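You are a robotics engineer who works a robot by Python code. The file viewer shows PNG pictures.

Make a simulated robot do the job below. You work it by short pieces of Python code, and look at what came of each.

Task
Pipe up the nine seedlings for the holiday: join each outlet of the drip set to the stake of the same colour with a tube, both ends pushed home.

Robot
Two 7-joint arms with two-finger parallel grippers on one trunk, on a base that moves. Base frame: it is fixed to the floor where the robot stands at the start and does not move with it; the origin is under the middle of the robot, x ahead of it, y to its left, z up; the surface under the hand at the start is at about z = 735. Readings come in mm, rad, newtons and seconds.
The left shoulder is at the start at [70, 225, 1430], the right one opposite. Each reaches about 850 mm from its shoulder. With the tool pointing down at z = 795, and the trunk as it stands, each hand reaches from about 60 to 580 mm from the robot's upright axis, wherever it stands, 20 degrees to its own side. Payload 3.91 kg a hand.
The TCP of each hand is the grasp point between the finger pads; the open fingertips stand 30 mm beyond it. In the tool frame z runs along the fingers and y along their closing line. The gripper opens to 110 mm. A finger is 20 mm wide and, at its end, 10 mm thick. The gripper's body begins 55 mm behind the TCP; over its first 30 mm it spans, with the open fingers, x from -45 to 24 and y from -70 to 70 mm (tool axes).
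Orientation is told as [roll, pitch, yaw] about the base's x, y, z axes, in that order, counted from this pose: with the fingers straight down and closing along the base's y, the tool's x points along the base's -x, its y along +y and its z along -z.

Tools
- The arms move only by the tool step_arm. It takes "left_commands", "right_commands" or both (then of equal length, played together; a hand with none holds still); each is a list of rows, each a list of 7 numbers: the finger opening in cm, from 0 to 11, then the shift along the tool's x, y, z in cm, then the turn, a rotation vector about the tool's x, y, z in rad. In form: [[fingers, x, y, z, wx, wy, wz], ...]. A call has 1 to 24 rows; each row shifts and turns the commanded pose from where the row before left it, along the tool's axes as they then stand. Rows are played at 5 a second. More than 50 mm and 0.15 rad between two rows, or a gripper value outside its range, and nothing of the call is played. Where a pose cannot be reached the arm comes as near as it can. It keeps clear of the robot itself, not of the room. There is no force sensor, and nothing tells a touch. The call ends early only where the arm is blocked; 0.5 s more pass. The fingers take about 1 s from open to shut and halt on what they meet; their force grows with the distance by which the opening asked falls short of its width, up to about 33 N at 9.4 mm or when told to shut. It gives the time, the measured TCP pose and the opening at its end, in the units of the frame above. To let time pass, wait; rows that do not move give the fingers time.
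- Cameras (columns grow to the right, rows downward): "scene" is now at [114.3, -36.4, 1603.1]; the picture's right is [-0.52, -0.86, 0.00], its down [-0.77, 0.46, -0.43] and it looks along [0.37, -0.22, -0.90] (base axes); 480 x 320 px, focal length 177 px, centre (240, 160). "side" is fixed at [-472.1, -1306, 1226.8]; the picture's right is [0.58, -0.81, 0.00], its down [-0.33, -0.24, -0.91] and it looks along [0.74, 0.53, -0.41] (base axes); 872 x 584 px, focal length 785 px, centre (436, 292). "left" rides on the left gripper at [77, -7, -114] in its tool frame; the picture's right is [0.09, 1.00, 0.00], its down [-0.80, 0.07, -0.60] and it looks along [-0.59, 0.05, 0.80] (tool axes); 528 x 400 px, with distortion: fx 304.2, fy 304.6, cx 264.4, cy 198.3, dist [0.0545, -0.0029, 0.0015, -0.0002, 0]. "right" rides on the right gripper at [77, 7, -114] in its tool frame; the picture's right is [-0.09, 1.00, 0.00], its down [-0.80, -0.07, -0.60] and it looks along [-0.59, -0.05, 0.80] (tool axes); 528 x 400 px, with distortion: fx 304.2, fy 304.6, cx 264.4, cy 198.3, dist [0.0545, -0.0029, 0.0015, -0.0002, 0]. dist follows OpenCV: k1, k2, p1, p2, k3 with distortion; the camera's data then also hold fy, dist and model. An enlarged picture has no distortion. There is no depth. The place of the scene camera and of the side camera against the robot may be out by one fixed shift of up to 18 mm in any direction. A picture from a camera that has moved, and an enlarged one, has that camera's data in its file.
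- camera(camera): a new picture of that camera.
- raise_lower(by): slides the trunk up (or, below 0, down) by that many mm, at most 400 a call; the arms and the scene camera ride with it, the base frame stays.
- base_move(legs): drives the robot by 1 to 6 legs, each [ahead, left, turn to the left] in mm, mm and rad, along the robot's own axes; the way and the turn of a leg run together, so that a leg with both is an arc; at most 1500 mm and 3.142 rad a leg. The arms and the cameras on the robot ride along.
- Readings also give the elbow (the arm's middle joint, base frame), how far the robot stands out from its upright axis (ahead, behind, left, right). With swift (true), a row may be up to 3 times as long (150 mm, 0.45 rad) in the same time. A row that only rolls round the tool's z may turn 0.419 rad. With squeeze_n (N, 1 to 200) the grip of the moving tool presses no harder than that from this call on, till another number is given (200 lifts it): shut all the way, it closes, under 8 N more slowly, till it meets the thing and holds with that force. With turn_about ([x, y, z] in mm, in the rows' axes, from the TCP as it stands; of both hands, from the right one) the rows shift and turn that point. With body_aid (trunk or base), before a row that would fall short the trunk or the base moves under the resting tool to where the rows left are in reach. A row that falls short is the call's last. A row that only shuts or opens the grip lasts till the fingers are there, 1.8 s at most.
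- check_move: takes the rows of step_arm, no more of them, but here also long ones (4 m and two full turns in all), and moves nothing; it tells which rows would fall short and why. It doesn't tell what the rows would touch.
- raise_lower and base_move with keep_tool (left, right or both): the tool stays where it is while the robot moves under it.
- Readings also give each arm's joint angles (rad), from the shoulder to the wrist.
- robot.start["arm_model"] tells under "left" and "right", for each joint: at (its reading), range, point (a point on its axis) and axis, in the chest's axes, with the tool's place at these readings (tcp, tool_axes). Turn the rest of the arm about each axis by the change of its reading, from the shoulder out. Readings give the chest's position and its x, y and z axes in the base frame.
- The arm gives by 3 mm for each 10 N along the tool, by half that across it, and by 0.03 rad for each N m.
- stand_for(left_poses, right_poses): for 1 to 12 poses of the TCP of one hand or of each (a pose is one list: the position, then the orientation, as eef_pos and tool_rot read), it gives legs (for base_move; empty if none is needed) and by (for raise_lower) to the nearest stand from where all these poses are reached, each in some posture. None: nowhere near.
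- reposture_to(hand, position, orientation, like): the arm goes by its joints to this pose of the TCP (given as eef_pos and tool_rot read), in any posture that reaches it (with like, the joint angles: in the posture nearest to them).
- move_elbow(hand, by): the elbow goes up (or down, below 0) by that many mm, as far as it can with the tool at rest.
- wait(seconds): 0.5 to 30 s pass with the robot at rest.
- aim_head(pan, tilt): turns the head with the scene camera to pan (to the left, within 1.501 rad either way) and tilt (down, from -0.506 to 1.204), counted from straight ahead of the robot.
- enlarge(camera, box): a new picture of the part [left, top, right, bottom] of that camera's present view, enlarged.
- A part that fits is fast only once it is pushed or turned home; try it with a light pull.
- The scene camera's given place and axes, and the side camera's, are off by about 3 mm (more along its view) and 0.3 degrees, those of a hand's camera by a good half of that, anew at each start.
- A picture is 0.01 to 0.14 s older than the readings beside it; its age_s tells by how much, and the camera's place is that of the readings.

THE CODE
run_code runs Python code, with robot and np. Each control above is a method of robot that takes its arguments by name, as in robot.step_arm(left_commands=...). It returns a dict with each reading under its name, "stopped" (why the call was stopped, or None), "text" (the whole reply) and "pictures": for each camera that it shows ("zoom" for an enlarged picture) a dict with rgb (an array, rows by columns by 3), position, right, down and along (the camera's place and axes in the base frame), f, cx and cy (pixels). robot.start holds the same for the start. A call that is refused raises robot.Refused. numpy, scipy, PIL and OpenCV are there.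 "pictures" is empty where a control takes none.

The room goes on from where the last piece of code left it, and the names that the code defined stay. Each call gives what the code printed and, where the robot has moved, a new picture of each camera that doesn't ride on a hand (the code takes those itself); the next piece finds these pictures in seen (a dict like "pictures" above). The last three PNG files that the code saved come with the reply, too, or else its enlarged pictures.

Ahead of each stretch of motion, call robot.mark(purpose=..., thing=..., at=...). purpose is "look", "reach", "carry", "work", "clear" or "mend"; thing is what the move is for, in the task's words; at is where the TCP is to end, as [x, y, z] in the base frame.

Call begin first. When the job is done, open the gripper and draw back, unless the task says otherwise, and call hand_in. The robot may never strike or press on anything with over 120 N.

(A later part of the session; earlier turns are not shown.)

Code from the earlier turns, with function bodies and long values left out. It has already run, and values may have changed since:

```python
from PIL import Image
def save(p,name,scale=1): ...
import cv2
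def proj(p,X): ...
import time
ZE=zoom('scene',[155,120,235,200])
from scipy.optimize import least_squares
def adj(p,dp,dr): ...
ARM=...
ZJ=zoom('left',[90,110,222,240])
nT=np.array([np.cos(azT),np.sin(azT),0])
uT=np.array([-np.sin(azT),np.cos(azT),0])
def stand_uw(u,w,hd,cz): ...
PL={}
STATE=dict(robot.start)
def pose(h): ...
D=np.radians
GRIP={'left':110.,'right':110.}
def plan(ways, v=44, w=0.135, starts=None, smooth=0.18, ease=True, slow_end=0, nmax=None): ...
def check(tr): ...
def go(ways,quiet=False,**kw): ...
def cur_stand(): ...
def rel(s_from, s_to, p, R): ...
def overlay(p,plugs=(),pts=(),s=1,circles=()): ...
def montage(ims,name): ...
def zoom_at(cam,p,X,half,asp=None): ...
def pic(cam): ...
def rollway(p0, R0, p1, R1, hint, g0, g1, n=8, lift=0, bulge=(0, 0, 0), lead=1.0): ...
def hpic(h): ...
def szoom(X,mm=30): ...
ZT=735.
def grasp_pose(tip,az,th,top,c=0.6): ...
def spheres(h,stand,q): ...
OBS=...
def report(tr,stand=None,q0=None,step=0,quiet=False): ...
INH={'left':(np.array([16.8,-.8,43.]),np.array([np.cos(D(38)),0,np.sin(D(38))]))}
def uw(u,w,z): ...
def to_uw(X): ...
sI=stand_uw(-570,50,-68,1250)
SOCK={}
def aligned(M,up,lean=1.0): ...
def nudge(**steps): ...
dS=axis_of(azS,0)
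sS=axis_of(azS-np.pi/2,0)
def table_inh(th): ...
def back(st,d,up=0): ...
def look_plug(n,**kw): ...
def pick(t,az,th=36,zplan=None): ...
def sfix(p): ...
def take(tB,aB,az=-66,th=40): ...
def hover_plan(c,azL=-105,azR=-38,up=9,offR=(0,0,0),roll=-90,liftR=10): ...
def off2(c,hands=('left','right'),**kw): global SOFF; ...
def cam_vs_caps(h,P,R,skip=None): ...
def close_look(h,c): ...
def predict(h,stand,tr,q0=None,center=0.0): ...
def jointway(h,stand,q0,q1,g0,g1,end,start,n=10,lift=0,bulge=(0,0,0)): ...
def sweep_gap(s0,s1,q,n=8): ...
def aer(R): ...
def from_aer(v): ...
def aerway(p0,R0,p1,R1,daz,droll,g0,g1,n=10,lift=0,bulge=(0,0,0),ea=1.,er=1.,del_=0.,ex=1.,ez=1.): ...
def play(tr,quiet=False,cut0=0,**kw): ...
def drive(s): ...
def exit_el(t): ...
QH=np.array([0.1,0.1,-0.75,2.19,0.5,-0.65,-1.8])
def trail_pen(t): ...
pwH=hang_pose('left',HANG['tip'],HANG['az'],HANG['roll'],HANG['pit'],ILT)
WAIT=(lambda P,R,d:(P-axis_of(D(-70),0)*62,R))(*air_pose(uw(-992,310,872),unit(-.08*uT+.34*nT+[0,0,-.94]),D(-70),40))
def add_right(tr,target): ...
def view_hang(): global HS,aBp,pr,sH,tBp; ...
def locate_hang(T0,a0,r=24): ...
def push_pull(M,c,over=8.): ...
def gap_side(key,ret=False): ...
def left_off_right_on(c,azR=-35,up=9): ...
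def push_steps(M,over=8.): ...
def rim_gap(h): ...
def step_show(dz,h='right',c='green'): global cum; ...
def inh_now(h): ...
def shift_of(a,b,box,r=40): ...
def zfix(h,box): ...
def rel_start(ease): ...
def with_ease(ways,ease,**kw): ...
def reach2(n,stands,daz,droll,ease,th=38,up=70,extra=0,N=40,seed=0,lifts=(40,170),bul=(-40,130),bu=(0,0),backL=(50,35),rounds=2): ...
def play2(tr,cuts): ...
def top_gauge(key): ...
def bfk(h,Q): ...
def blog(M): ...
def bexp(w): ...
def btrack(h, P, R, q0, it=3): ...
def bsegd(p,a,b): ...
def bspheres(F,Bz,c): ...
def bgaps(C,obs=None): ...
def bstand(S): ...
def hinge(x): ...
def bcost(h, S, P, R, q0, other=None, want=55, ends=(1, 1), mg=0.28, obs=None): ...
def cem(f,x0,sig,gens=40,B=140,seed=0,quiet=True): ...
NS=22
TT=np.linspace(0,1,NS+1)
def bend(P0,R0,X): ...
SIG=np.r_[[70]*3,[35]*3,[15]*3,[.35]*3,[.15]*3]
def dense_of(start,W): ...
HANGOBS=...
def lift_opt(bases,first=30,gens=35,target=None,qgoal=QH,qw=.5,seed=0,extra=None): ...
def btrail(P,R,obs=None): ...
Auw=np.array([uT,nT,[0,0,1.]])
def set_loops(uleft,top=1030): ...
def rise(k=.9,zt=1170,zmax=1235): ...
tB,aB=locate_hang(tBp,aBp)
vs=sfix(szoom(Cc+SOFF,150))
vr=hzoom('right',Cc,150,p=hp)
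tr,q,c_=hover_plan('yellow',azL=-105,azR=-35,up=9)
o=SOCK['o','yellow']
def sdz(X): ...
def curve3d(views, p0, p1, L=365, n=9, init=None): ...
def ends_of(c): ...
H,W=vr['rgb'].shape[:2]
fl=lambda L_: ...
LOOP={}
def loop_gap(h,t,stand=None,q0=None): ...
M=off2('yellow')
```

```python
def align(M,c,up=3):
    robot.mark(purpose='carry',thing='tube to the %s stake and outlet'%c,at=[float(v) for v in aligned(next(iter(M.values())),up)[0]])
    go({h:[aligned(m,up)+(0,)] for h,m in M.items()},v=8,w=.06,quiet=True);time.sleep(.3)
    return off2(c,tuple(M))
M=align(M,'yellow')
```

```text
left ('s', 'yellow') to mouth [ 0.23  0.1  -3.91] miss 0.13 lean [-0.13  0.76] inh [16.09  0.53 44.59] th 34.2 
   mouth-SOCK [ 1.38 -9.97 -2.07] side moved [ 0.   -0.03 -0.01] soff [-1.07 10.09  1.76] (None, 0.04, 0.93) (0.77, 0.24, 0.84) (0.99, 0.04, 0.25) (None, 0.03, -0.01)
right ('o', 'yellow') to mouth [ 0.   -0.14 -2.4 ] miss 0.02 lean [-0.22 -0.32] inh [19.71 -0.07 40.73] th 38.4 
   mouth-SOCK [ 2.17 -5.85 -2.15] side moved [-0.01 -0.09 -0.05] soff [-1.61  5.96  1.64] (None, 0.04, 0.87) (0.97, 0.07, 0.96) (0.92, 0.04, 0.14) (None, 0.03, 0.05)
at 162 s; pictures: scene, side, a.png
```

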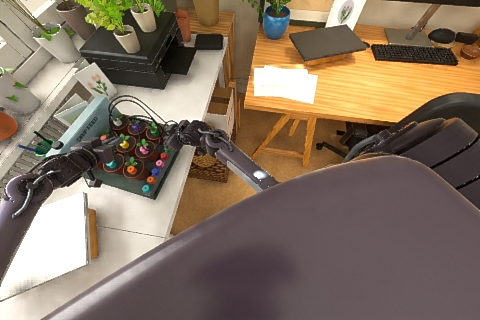

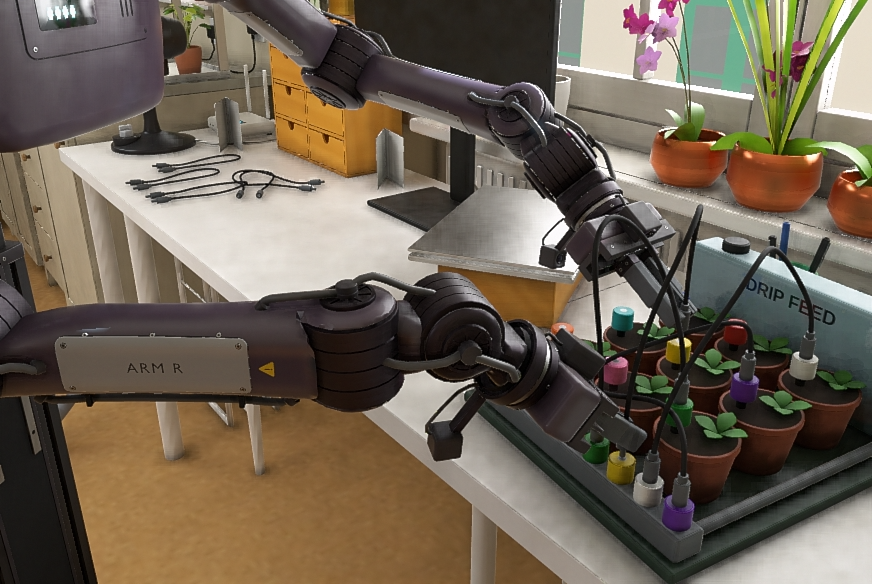

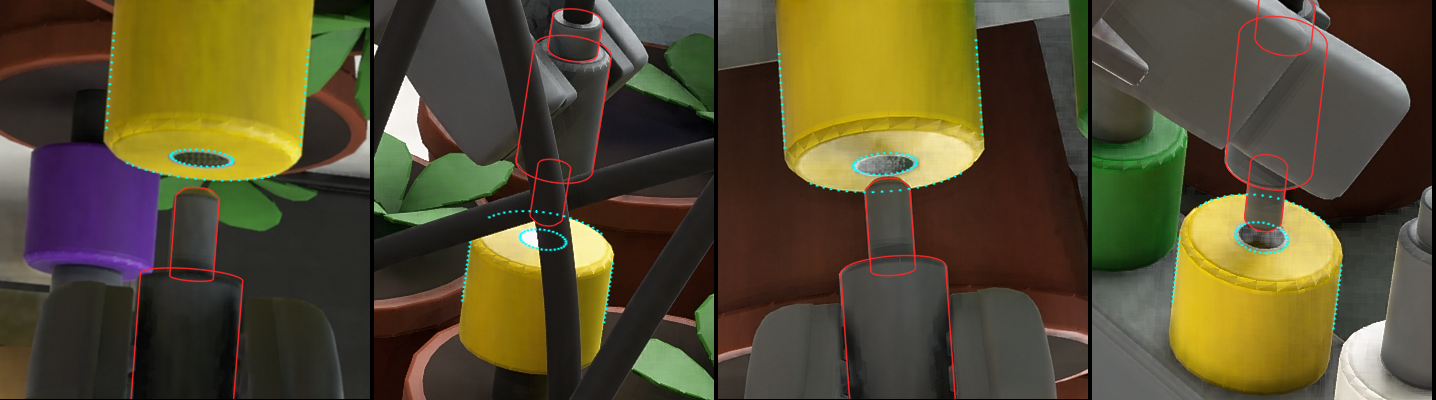

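```python
def push_home(M,c,over=9.):
    robot.mark(purpose='work',thing='push the tube end home (%s)'%c,at=[float(v) for v in aligned(next(iter(M.values())),-10.6)[0]])
    S={h:push_steps(m,over) for h,m in M.items()};n=max(map(len,S.values()));S={h:[([0,0,0],0)]*(n-len(s))+s for h,s in S.items()}
    nudge(**S);time.sleep(.4);return seats(c,tuple(M))
def seats(c,hands=('left','right')):
    ims=[]
    for h in hands:
        g,sc,im=gap_side(('s' if h=='left' else 'o',c));print(h,'gauge %.2f'%g,sc,STATE[h+'_gripper_width']);ims.append(np.concatenate([close_look(h,c),im],1))
    im=np.concatenate(ims,0);Image.fromarray(im).resize((im.shape[1]*2,im.shape[0]*2),Image.BICUBIC).save('a.png')
push_home(M,'yellow',9.)
print({h:pose(h)[0]-m['P']-m['d'] for h,m in M.items()})
```

```text
left gauge -0.25 29 11.6
right gauge -0.20 68 11.4
{'left': array([  0.46,   1.13, -10.03]), 'right': array([  1.6 ,   1.19, -11.67])}
at 163 s; pictures: scene, side, a.png
```

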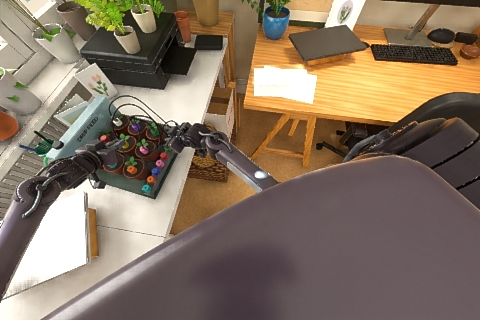

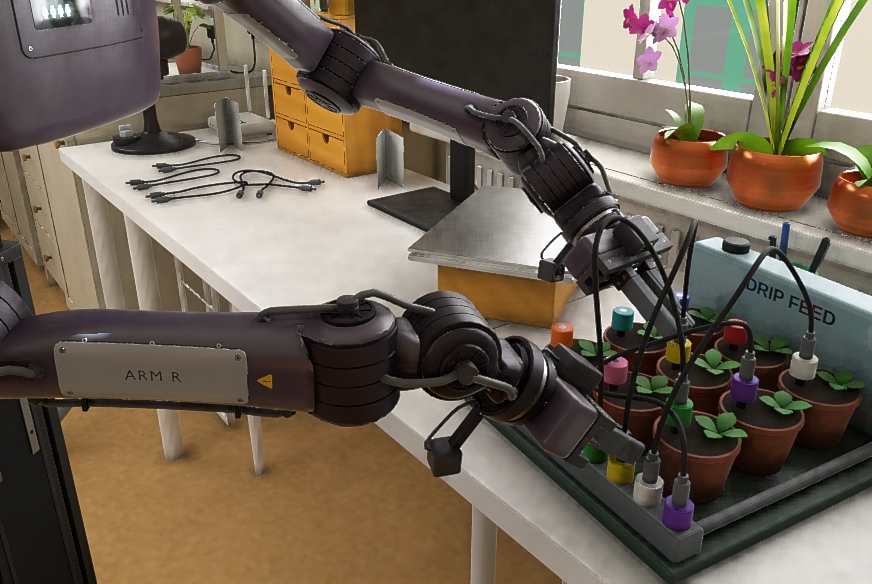

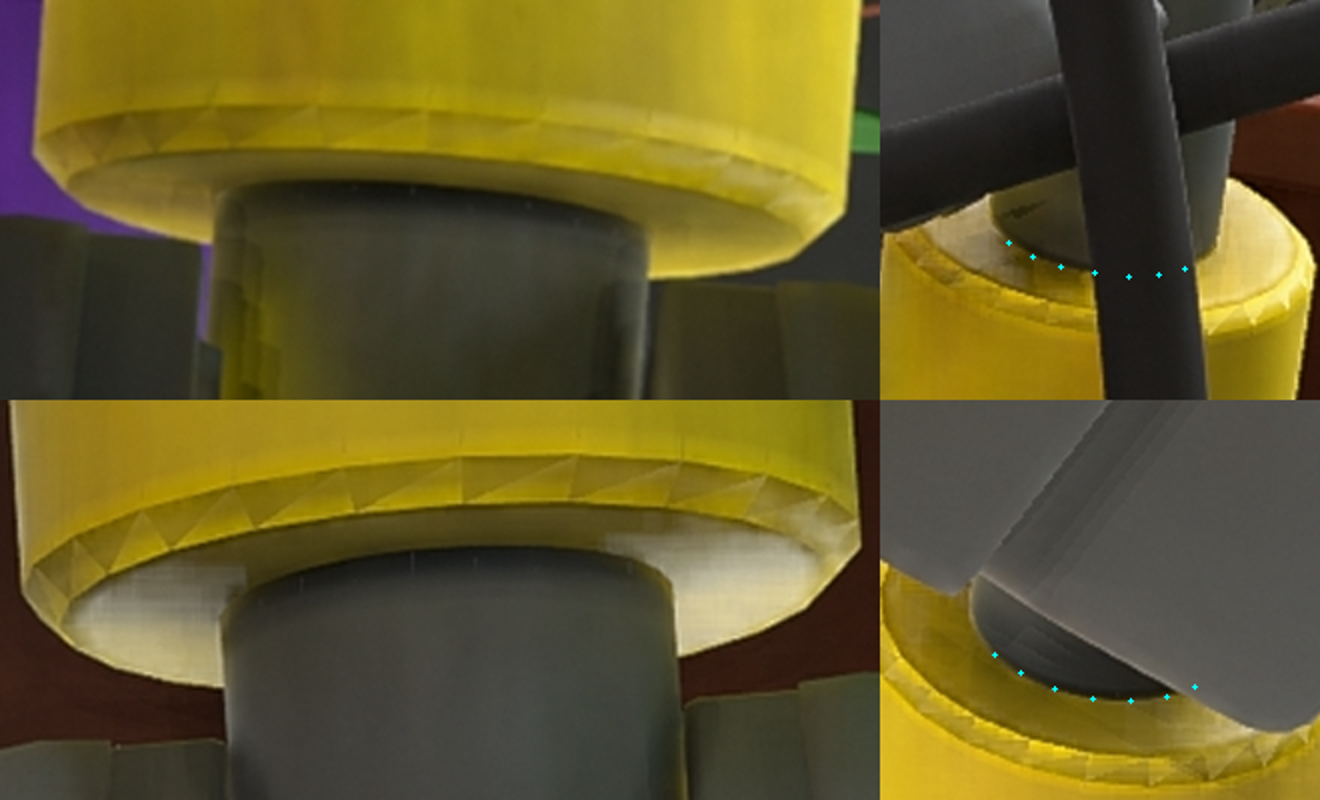

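```python
sd_=pic('side');Ct=uw(160,610,ZT+10)
z=zoom_at('side',sd_,Ct,22);save(z,'a.png')
z2_=zoom_at('side',sd_,Ct,38);save(z2_,'b.png');print(z['f']/sd_['f'])
for k in('ZA','ZB','ZC','ZD','ZE','ZF','ZG','ZH','ZI','ZJ','S0','SD0','L0','Z1','Z2','Z3'):
    p=globals()[k];print(k,p['rgb'].shape,np.round(p['position']),round(p['f']),proj(p,Ct)[0].round())
```

```text
13.21164627930683
ZA (584, 872, 3) [ -472. -1306.  1227.] 3985 [-1537. -1210.]
ZB (584, 872, 3) [ -472. -1306.  1227.] 4720 [-697. -886.]
ZC (399, 528, 3) [ 406.  124. 1045.] 1222 [-454.  576.]
ZD (584, 872, 3) [ -472. -1306.  1227.] 4720 [355. 287.]
ZE (320, 480, 3) [ 114.  -36. 1603.] 709 [226. 137.]
ZF (320, 480, 3) [ 114.  -36. 1603.] 709 [-514.  377.]
ZG (584, 872, 3) [ -472. -1306.  1227.] 2360 [-860. -280.]
ZH (584, 872, 3) [ -472. -1306.  1227.] 2292 [-530. -448.]
ZI (584, 872, 3) [ -472. -1306.  1227.] 2360 [764. 561.]
ZJ (399, 528, 3) [ 406.  124. 1045.] 939 [123. 245.]
S0 (320, 480, 3) [ 114.  -36. 1603.] 177 [192. 154.]
SD0 (584, 872, 3) [ -472. -1306.  1227.] 785 [254. 187.]
L0 (400, 528, 3) [ 406.  124. 1045.] 304 [110. 190.]
Z1 (584, 872, 3) [ -472. -1306.  1227.] 1295 [-148.  -72.]
Z2 (584, 872, 3) [ -472. -1306.  1227.] 2281 [448. 195.]
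Z3 (320, 480, 3) [ 114.  -36. 1603.] 425 [148. 131.]
at 163 s; pictures: a.png, b.png
```

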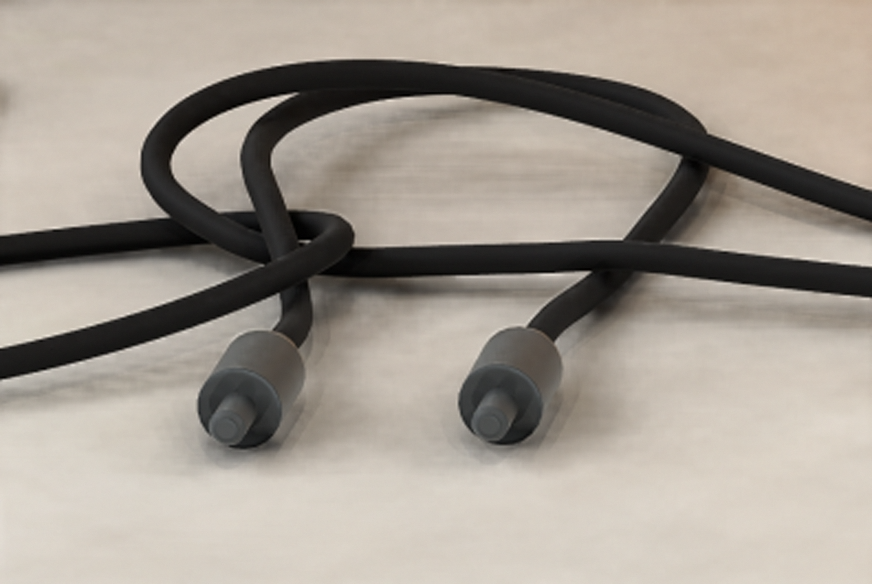

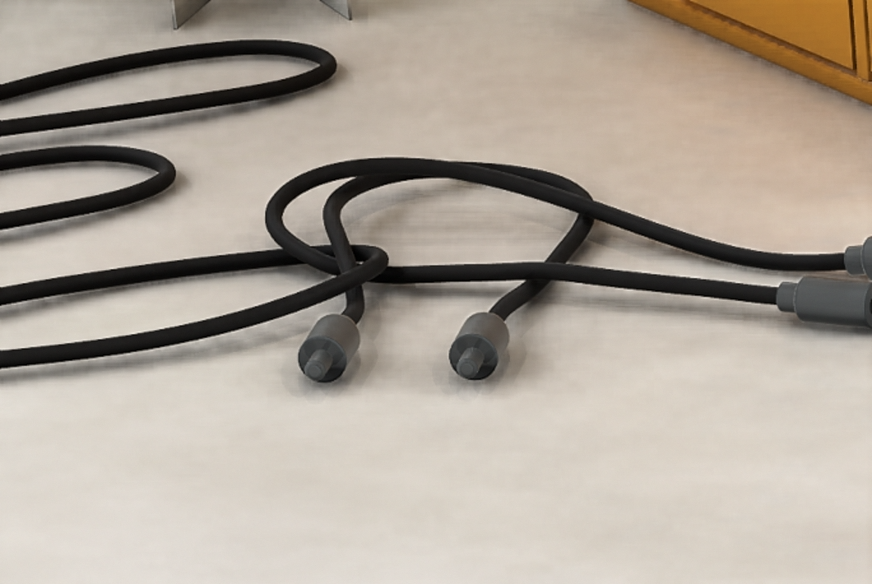

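```python
def uwview(p,ur,wr,z=ZT+6,s=2.):
    us=np.arange(ur[1],ur[0],-1/s);ws=np.arange(wr[1],wr[0],-1/s);U,Wd=np.meshgrid(us,ws);X=U[...,None]*uT+Wd[...,None]*nT+[0,0,z]
    uv=proj(p,X.reshape(-1,3)).reshape(U.shape+(2,)).astype(np.float32);im=cv2.remap(np.ascontiguousarray(p['rgb']),uv[...,0],uv[...,1],cv2.INTER_CUBIC)
    for u in range(int(np.ceil(ur[0]/50))*50,ur[1],50):
        x=int((ur[1]-u)*s);cv2.line(im,(x,0),(x,8),(255,0,0),1);cv2.putText(im,str(u),(x-12,20),0,.4,(255,0,0),1)
    for w in range(int(np.ceil(wr[0]/50))*50,wr[1],50):
        y=int((wr[1]-w)*s);cv2.line(im,(0,y),(8,y),(255,0,0),1);cv2.putText(im,str(w),(10,y+4),0,.4,(255,0,0),1)
    return im
montage([uwview(ZJ,(0,470),(350,800),s=1.8),uwview(ZE,(0,470),(350,800),s=1.8)],'a.png')
save(ZJ,'b.png',2)
```

```text
at 163 s; pictures: a.png, b.png
```

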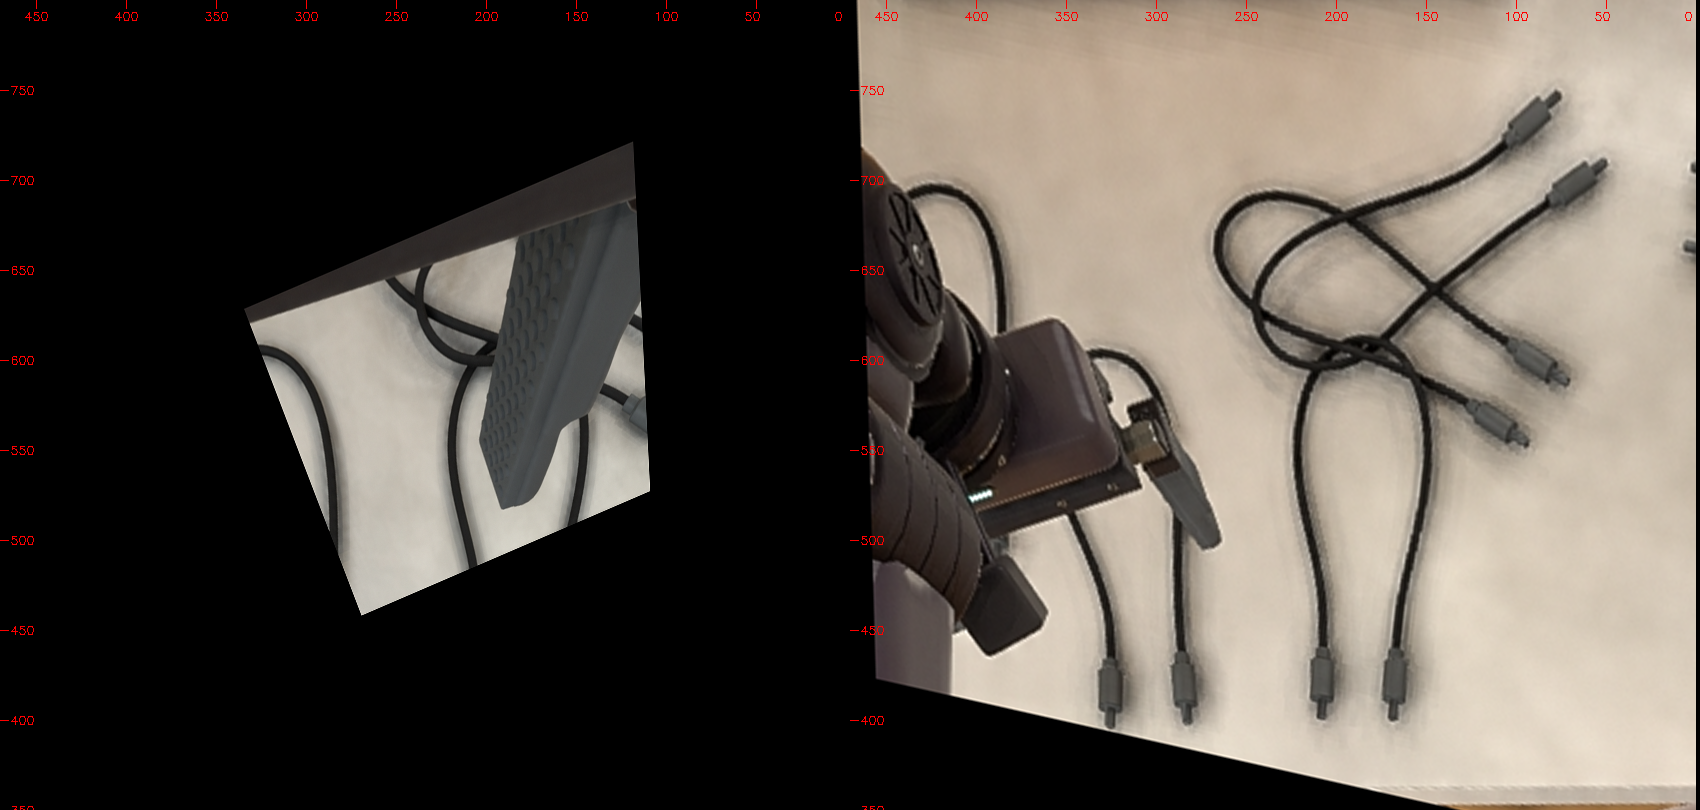

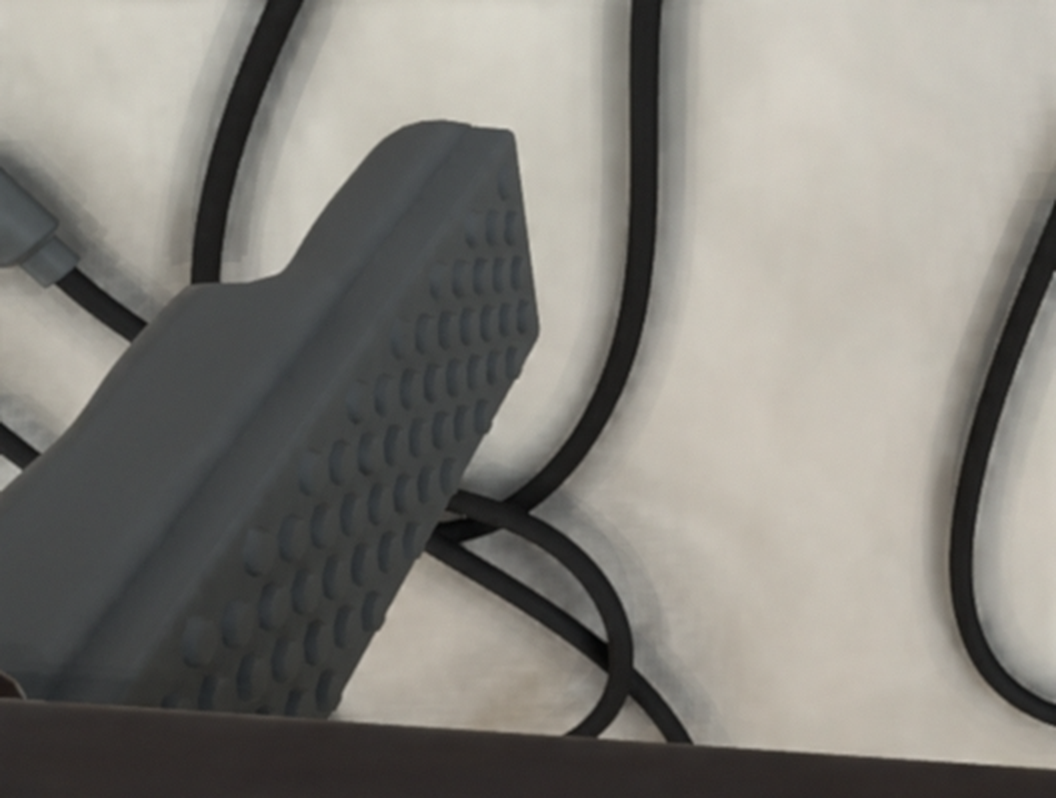

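```python
def reach_opt(n,s0,bases,ease,th=41,up=70,gens=40,seed=0,backL=(50,35),ssig=(60,10,8),umax=90,qgoal=None,extra=None,top=0):
    cs=cur_stand();Pg,Rg=grasp_pose(*PL[n][:2],th,top);st=rel_start(ease);a=back(st['left'],*backL) if 'left' in ease else st['left'];b=back(st['right'],55,0) if 'right' in ease else st['right']
    q0=predict('left',cs,[st['left'],a])[-1,:7];WR=[b]+rollway(b[0],b[1],*rel(sI,cs,*WAIT),0,26,40,n=10);qr=predict('right',cs,WR)[:,:7];oth=spheres('right',cs,qr[2]);res=[]
    sA=stand_uw(*s0,cs[3]);end0=rel(sA,cs,Pg+[0,0,up],Rg);c0=to_uw(np.array([cs[0],cs[1],0]))
    def stands_of(X):
        u=np.minimum(s0[0]+X[:,15],umax);w=np.clip(s0[1]+X[:,16],0,78);return np.c_[(u[:,None]*uT+w[:,None]*nT)[:,:2],D(s0[2]+X[:,17]),np.full(len(X),cs[3])]
    for bs in bases:
        W=aerway(a[0],a[1],*end0,*bs,0,0,n=NS,lift=70) if len(bs)==2 else jointway('left',cs,q0,np.array(bs),0,0,end0,a[:2],n=NS,lift=70)
        P0,R0_=dense_of(a,W)
        def f(X,full=False):
            S=stands_of(X);Pp,Rr=bend(P0,R0_,X);dh=cs[2]-S[:,2];Bz=bexp(np.c_[np.zeros((len(X),2)),dh]);pe=(Bz@(Pg+[0,0,up]-np.c_[S[:,:2],np.zeros(len(X))])[:,:,None])[:,:,0]+[cs[0],cs[1],0]
            Pp=Pp+(pe-end0[0])[:,None]*TT[:,None];Rr=bexp(np.array([0,0,1.])*((sA[2]-S[:,2])[:,None]*TT)[...,None])@Rr
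            c,I=bcost('left',cs,Pp,Rr,q0,oth,ends=(1,1));qe=I['Q'][:,-1]
            Pd=np.tile(Pg+np.array([0,0,up])*np.array([1,.5,0])[:,None],(len(X),1,1));c2,I2=bcost('left',S,Pd,np.tile(Rg,(len(X),3,1,1)),qe,obs={k:v for k,v in OBS.items() if k!='table'},ends=(0,0),want=40)
            A=ARM['left'];qp=I2['Q'][:,-1];c2=c2+(hinge(.3-I2['m'])/.07)**2+(hinge(82-I2['cam'])/4)**2+(hinge(.7-qp[:,3])/.12)**2
            F=bfk('left',qe);sw=np.full(len(X),1e9)
            for fr in(.2,.4,.6,.8):
                G=bgaps(bspheres(F,*bstand(np.array(cs)*(1-fr)+S*fr)));sw=np.minimum(sw,np.min([g for k,g in G.items() if k!='table'],0))
            c=c+c2+(hinge(55-sw)/12)**2+np.hypot(S[:,0]-cs[0],S[:,1]-cs[1])/150+abs(dh)*5+(hinge(ZT+105-Pp[:,:-2,2]).max(1)/10)**2
            if qgoal is not None: c=c+(hinge(abs(qp-qgoal).max(1)-.5)/.3)**2
            if extra: c=c+extra(Pp,Rr,I)
            return (Pp[0],Rr[0],I,I2,S[0],sw[0]) if full else c
        c,x=cem(f,np.zeros(18),np.r_[SIG,ssig],gens,seed=seed);Pp,Rr,I,I2,S,sw=f(x[None],True);res.append((c,Pp,Rr,tuple(S)))
        print('cost %.1f rows %.1f err %.1f marg %.2f cam %.0f gap %.0f arm %.0f sweep %.0f'%(c,I['rows'][0],I['ep'][0],I['m'][0],I['cam'][0],I['gap'][0,3:-2].min(),I['ag'][0],sw),'stand',to_uw(np.r_[S[:2],0])[:2].round(),round(np.degrees(S[2])),'pick q',I2['Q'][0,-1],'err %.1f m %.2f cam %.0f gap %.0f'%(I2['ep'][0],I2['m'][0],I2['cam'][0],I2['gap'][0].min()))
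    c,Pp,Rr,S=min(res,key=lambda r:r[0]);WL=[(p,r_,26+4*t) for p,r_,t in zip(Pp,Rr,TT)][0 if 'left' in ease else 1:]
    tr=with_ease({'left':WL,'right':WR},ease,w=.145,v=47,smooth=.35);q=report(tr);c=check(tr);print(c[:300],sweep_gap(cs,S,{h:q[h] for h in('left','right')}));print([to_uw(t[0]).round() for t in tr['left'][3::3]],loop_gap('left',tr['left']));return tr,S,Pg,Rg,c
t0=time.time();EASE=dict(left=8.,right=8.)
tr,sP,Pg,Rg,c_=reach_opt('T2l',(-50,60,-68),[[0.1,1.69,-1.51,1.64,-0.63,0.5,2.28]],EASE);print(time.time()-t0)
```

```text
cost 10.4 rows 17.3 err 0.0 marg 0.48 cam 140 gap 55 arm 176 sweep 175 stand [-121.   36.] -68 pick q [-0.18  1.49 -1.41  1.04 -0.73  0.87  1.92] err 0.0 m 0.73 cam 140 gap 145
left 23 rows; end q [-0.2   1.74 -1.47  1.31 -0.6   0.89  2.02] err 0.0 margin 0.48@15 cam 140@23 env 18 pots@0
right 23 rows; end q [-0.72 -0.05 -0.51  2.2   0.43 -0.27 -0.11] err 0.0 margin 0.32@23 cam 125@6 env 60 pots@0
  arm gap 112@0 end 303
every row is in reach {'left': (112.26213660797998, 'table'), 'right': (213.79393747454532, 'table')}
[array([-939.,  598.,  876.]), array([-853.,  594.,  936.]), array([-715.,  582.,  936.]), array([-578.,  562.,  937.]), array([-442.,  539.,  919.]), array([-311.,  511.,  884.]), array([-182.,  476.,  848.])] {'green': (90, 2, 516)}
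20.694840669631958
at 163 s; pictures: scene, side
```

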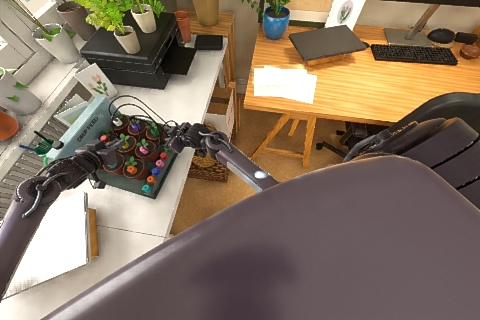

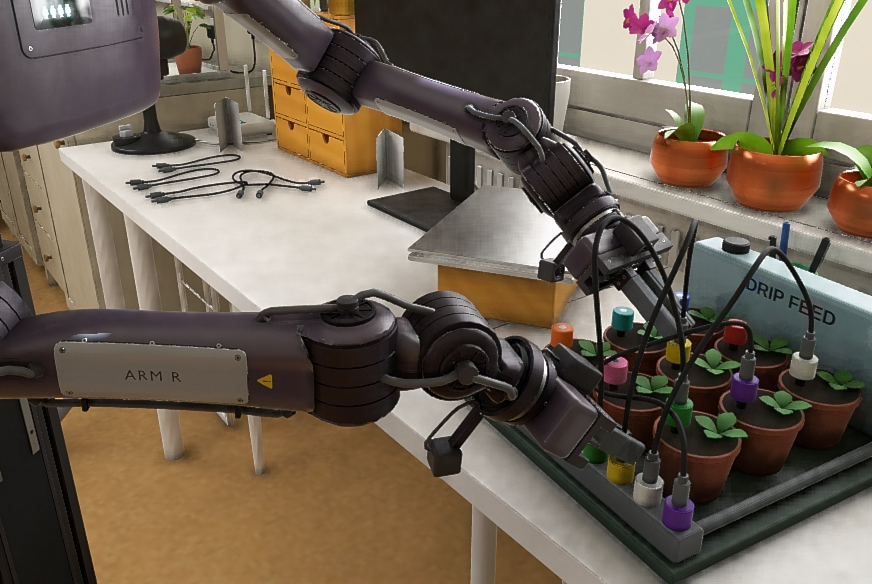

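```python
def lift_opt(bases,first=30,gens=35,target=None,qgoal=QH,qw=.65,seed=0,extra=None,hyp=None,obs=None,sto=None,via=()):
    cs,qs,P,R=hyp or (cur_stand(),None)+pose('left');sto=sto or sI;end=rel(sto[:3]+(cs[3],),cs,*(target or pwH));pre=[(P+[0,0,first],R,0)]+list(via);p0,R=pre[-1][:2];q0=predict('left',cs,pre,qs)[-1,:7]
    oth=spheres('right',cs,np.array([-0.69,-0.05,-0.51,2.18,0.44,-0.3,-0.11]) if hyp else np.array(STATE['right_joint angles']));res=[]
    for b in bases:
        W=aerway(p0,R,*end,*b,0,0,n=NS,lift=100) if len(b)==2 else jointway('left',cs,q0,np.array(b),0,0,end,(p0,R),n=NS,lift=60)
        P0,R0_=dense_of((p0,R),W)
        def f(X,full=False):
            Pp,Rr=bend(P0,R0_,X);c,I=bcost('left',cs,Pp,Rr,q0,oth,ends=(1,0));tp=btrail(Pp,Rr,obs);c=c+tp[0]+(hinge(abs(I['Q'][:,-1]-qgoal).max(1)-qw)/.3)**2+(hinge(np.minimum(p0[2]+TT*150,1100)-Pp[:,:,2]).max(1)/10)**2
            if extra: c=c+extra(Pp,Rr,I)
            return (Pp[0],Rr[0],I,tp) if full else c
        c,x=cem(f,np.zeros(15),SIG,gens,seed=seed);Pp,Rr,I,tp=f(x[None],True);res.append((c,Pp,Rr))
        print('cost %.1f rows %.1f err %.1f marg %.2f cam %.0f gap %.0f arm %.0f trail %.0f exit %.0f'%(c,I['rows'][0],I['ep'][0],I['m'][0],I['cam'][0],I['gap'][0,4:].min(),I['ag'][0],tp[1][0],tp[2][0]),I['Q'][0,-1])
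    c,Pp,Rr=min(res,key=lambda r:r[0])
    if hyp: print([to_uw(x).round() for x in Pp[::2]]);return
    tr=plan({'left':pre[:-1]+[(p,r_,0) for p,r_ in zip(Pp,Rr)]},v=46,w=.143,slow_end=2,smooth=.5);q=report(tr);c=check(tr)
    print(c[:200],[to_uw(x[0]).round() for x in tr['left'][::3]],exit_el(tr['left'][::3]),sweep_gap(cs,sto,{h:q[h] for h in('left','right')}));return tr,c
inh0=INH['left'];INH['left']=table_inh(41)
lift_opt([QH],extra=rise(1.3,1150),hyp=(sP,np.array([-0.18,1.49,-1.41,1.04,-0.73,0.87,1.92]),Pg,Rg),gens=45);INH['left']=inh0
```

```text
cost 19.9 rows 42.8 err 0.1 marg 0.19 cam 138 gap 222 arm 129 trail 0 exit 29 [ 0.79  0.48 -1.27  2.19  0.81 -0.93 -1.23]
[array([320., 440., 795.]), array([319., 354., 935.]), array([ 275.,  290., 1047.]), array([ 182.,  261., 1107.]), array([  54.,  266., 1122.]), array([ -82.,  292., 1118.]), array([-202.,  323., 1123.]), array([-294.,  346., 1148.]), array([-363.,  356., 1185.]), array([-422.,  357., 1214.]), array([-480.,  351., 1216.]), array([-535.,  342., 1190.])]
at 163 s; pictures: none, as the robot has not moved
```

```python
def release_reach(tr,Pg,c):
    robot.mark(purpose='clear',thing='tube ends in the %s stake and outlet'%c,at=[float(v) for v in tr['left'][3][0]])
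    play({h:t[:4] for h,t in tr.items()},quiet=True)
    robot.mark(purpose='reach',thing='tube end on the table',at=[float(v) for v in Pg])
    play({h:t[3:] for h,t in tr.items()})
def gauges(cols):
    ims=[]
    for c in cols:
        for k in'os':
            g,sc,i_=gap_side((k,c));print(k,c,round(g,2),sc,end='; ');ims.append(i_)
    print();return ims
release_reach(tr,Pg,'yellow');drive(sP);time.sleep(.4)
tP,azP,im=look_plug('T2l');montage([im,overlay(hpic('left'))],'a.png');montage(gauges(['yellow','green']),'b.png');save(szoom(SOCK['s','pink']+[0,0,60],150),'c.png')
```

```text
left 20 rows; err [3.51 1.94 8.1 ] w 29.2 q [-0.07  1.75 -1.55  1.31 -0.69  0.88  1.96]
right 20 rows; err [-1.34 -3.69 -1.76] w 39.5 q [-0.69 -0.05 -0.5   2.19  0.43 -0.3  -0.1 ]
base None [-121.63   30.64 1252.4 ] -67.8 t 172.5
T2l [475.44 178.68 741.66] moved [-4.52 -1.02 -1.34] az 164.3 el 4.7 (np.float64(0.98), 0.06, 1.0)
o yellow -0.15 84; s yellow -0.3 50; o green -0.2 36; s green -0.05 34;
at 172 s; pictures: scene, side, a.png, b.png, c.png
```

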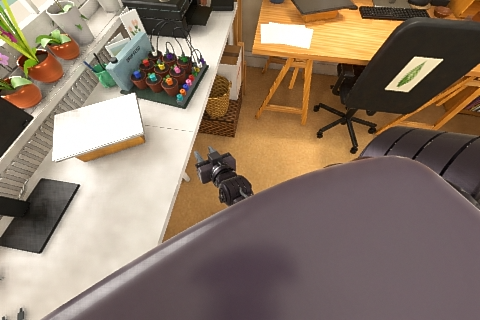

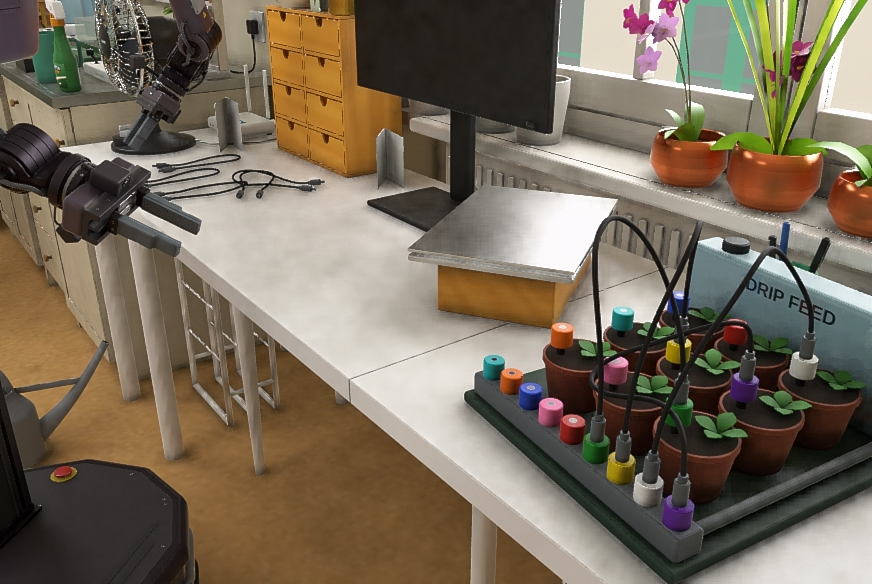

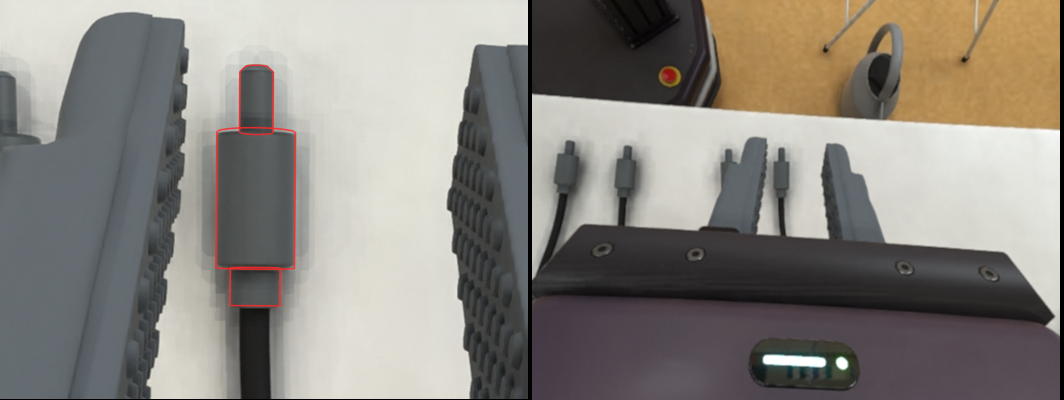

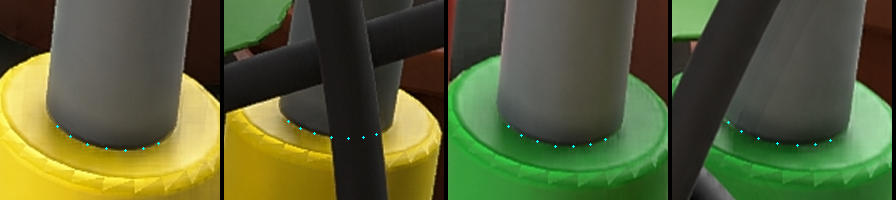

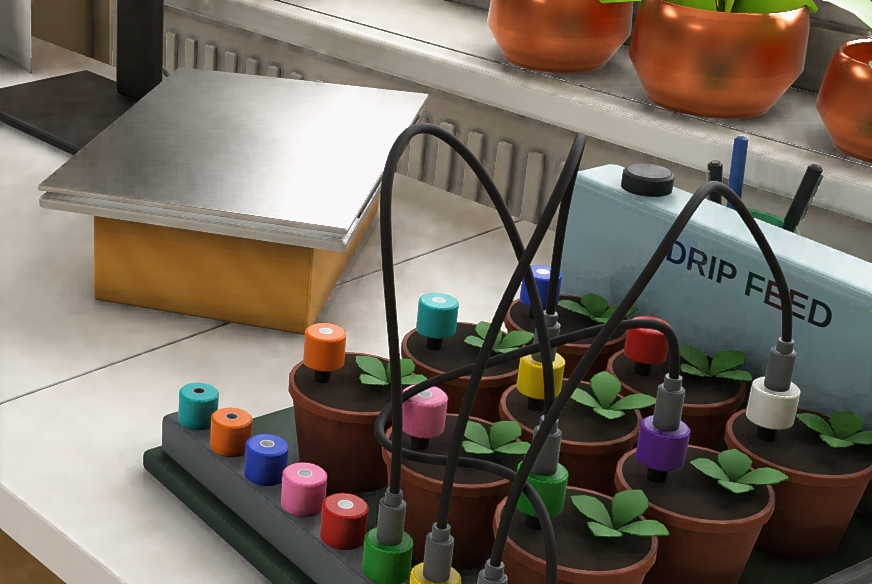

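```python
def rel_start(ease):
    # ease: hand -> mm by which its aim lies below the seated plug; it comes up to 1 mm before the fingers open
    return {h:((pose(h)[0]-[0,0,1.],pose(h)[1],26.) if h in ease else pose(h)+(GRIP[h],)) for h in('left','right')}
def with_ease(ways,ease,**kw):
    st=rel_start(ease);tr=plan(ways,starts=st,**kw)
    if not ease: return tr
    out={}
    for h,t in tr.items():
        P,R=pose(h)
        out[h]=([(P-[0,0,ease[h]],R,0.),(P-[0,0,ease[h]*.45+.5],R,0.),(st[h][0],R,0.)] if h in ease else [st[h]]*3)+t
    return out
im=pick(tP,azP,th=41);montage([im],'a.png');print(STATE['left_gripper_width'])
def ubox(u0,u1,w0,w1,top): return (uw((u0+u1)/2,(w0+w1)/2,(top+735)/2),Auw,np.array([(u1-u0)/2,(w1-w0)/2,(top-735)/2]))
HANGOBS['T3']=ubox(150,215,395,620,750);HANGOBS['T45']=ubox(40,270,545,760,750);HANGOBS['T1']=ubox(380,440,490,700,745)
del HANGOBS['T1']
def over_table(P,R,I):
    # till the tube is off the table the hand stays over the place where the tube lay
    U=P@uT;Wd=P@nT;low=np.clip((1090-P[:,:,2])/60,0,1);return ((low*(hinge(380-Wd)+hinge(abs(U-U[:,:1])-45))).max(1)/20)**2
t0=time.time();tr,c_=lift_opt([QH],extra=lambda P,R,I:rise(1.3,1150)(P,R,I)+over_table(P,R,I),gens=60);print(time.time()-t0)
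```

```text
left 7 rows; err [1.14 0.57 0.6 ] w 11.3 q [-0.07  1.49 -1.57  1.04 -0.64  0.93  2.03]
in hand [15.61 -0.   44.45] vs [15.23  0.   44.25] (0.96, 0.04, 0.93)
11.3
cost 23.3 rows 37.4 err 0.0 marg 0.23 cam 79 gap 54 arm 138 trail 40 exit 38 [ 1.15  0.57 -1.6   2.18  0.87 -1.03 -0.94]
left 38 rows; end q [ 1.22  0.58 -1.65  2.18  0.87 -1.05 -0.89] err 0.0 margin 0.22@12 cam 82@11 env 41 table@0
  arm gap 132@38 end 132
every row is in reach [array([321., 437., 764.]), array([346., 468., 866.]), array([314., 532., 979.]), array([ 247.,  599., 1075.]), array([ 156.,  661., 1152.]), array([  44.,  705., 1206.]), array([ -87.,  718., 1233.]), array([-218.,  690., 1235.]), array([-334.,  624., 1225.]), array([-410.,  552., 1216.]), array([-461.,  484., 1209.]), array([-498.,  417., 1201.]), array([-528.,  354., 1193.])] [0, 4, 14, 24, 33, 38, 37, 36, 38, 37, 30, 17, 4] {'left': (244.325030082151, 'monitor'), 'right': (214.63294302983556, 'table')}
44.510403633117676
at 174 s; pictures: scene, side, a.png
```

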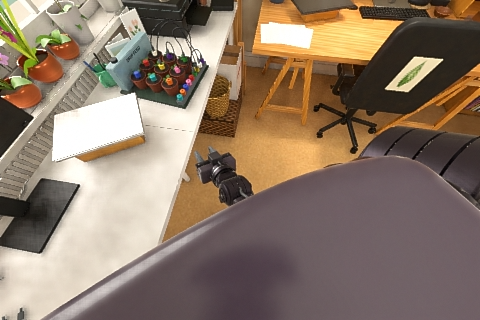

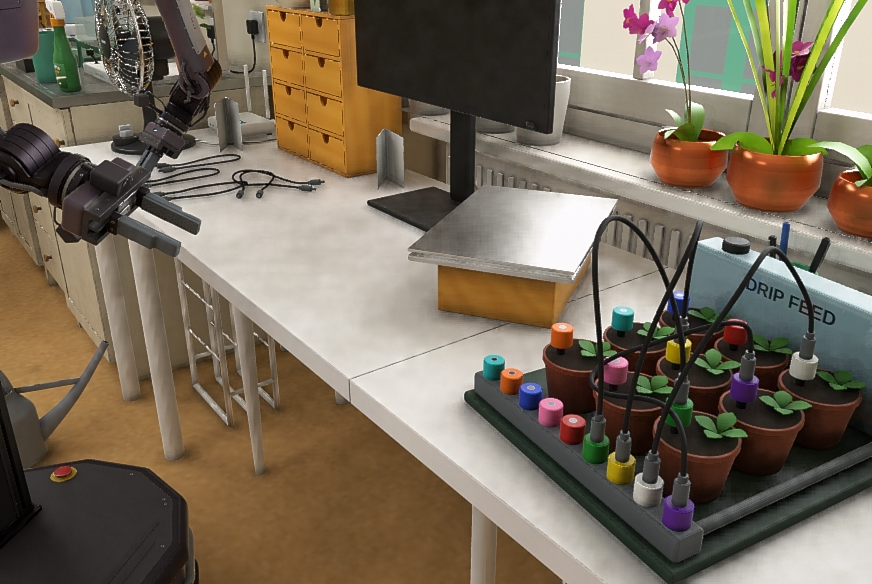

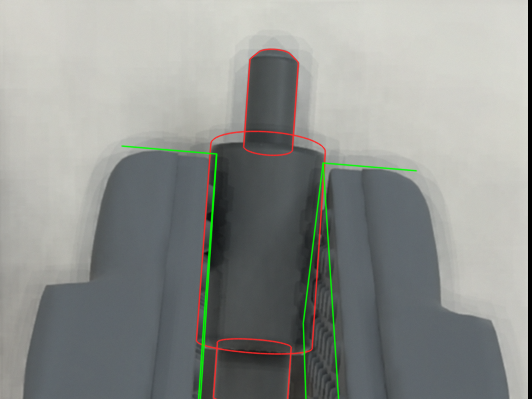

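```python
def keep_u(du=35,wmax=540,wmin=270):
    def f(P,R,I):
        U=P@uT;Wd=P@nT;low=np.clip((1085-P[:,:,2])/50,0,1);return ((low*(hinge(U[:,:1]-du-U)+hinge(U-U[:,:1]-60))).max(1)/15)**2+(hinge(Wd.max(1)-wmax)/20)**2+(hinge(wmin-Wd.min(1))/20)**2
    return f
print(np.degrees(aer(pose('left')[1])))
t0=time.time();tr,c_=lift_opt([QH,(110,-90),[0.79,0.48,-1.27,2.19,0.81,-0.93,-1.23]],extra=lambda P,R,I:rise(1.3,1130)(P,R,I)+keep_u()(P,R,I),gens=50,qw=.9);print(time.time()-t0)
```

```text
[164.07 -48.94 179.99]
cost 19.6 rows 46.8 err 0.0 marg 0.21 cam 138 gap 134 arm 129 trail 9 exit 33 [ 0.81  0.48 -1.29  2.19  0.82 -0.94 -1.22]
cost 228.2 rows 40.6 err 75.1 marg 0.03 cam 80 gap 173 arm 140 trail 0 exit 27 [ 1.05  0.7  -1.44  2.27  0.6  -1.05 -0.82]
cost 19.5 rows 44.9 err 0.0 marg 0.20 cam 136 gap 135 arm 133 trail 12 exit 34 [ 0.94  0.53 -1.4   2.19  0.84 -0.97 -1.12]
left 48 rows; end q [ 0.97  0.54 -1.43  2.19  0.85 -0.98 -1.09] err 0.1 margin 0.19@29 cam 135@48 env 41 table@0
  arm gap 119@48 end 119
every row is in reach [array([321., 437., 764.]), array([327., 450., 823.]), array([334., 466., 864.]), array([338., 483., 904.]), array([341., 499., 943.]), array([341., 514., 983.]), array([ 338.,  527., 1021.]), array([ 329.,  538., 1058.]), array([ 301.,  545., 1091.]), array([ 230.,  547., 1115.]), array([ 107.,  546., 1129.]), array([ -28.,  543., 1138.]), array([-163.,  536., 1148.]), array([-297.,  520., 1160.]), array([-426.,  482., 1176.]), array([-517.,  394., 1190.]), array([-536.,  337., 1190.])] [0, 7, 17, 25, 31, 34, 34, 34, 34, 31, 18, 5, -5, -9, -9, -4, 0] {'left': (201.4926911270822, 'laptop'), 'right': (214.63294302983556, 'table')}
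96.69669389724731
at 174 s; pictures: scene, side
```

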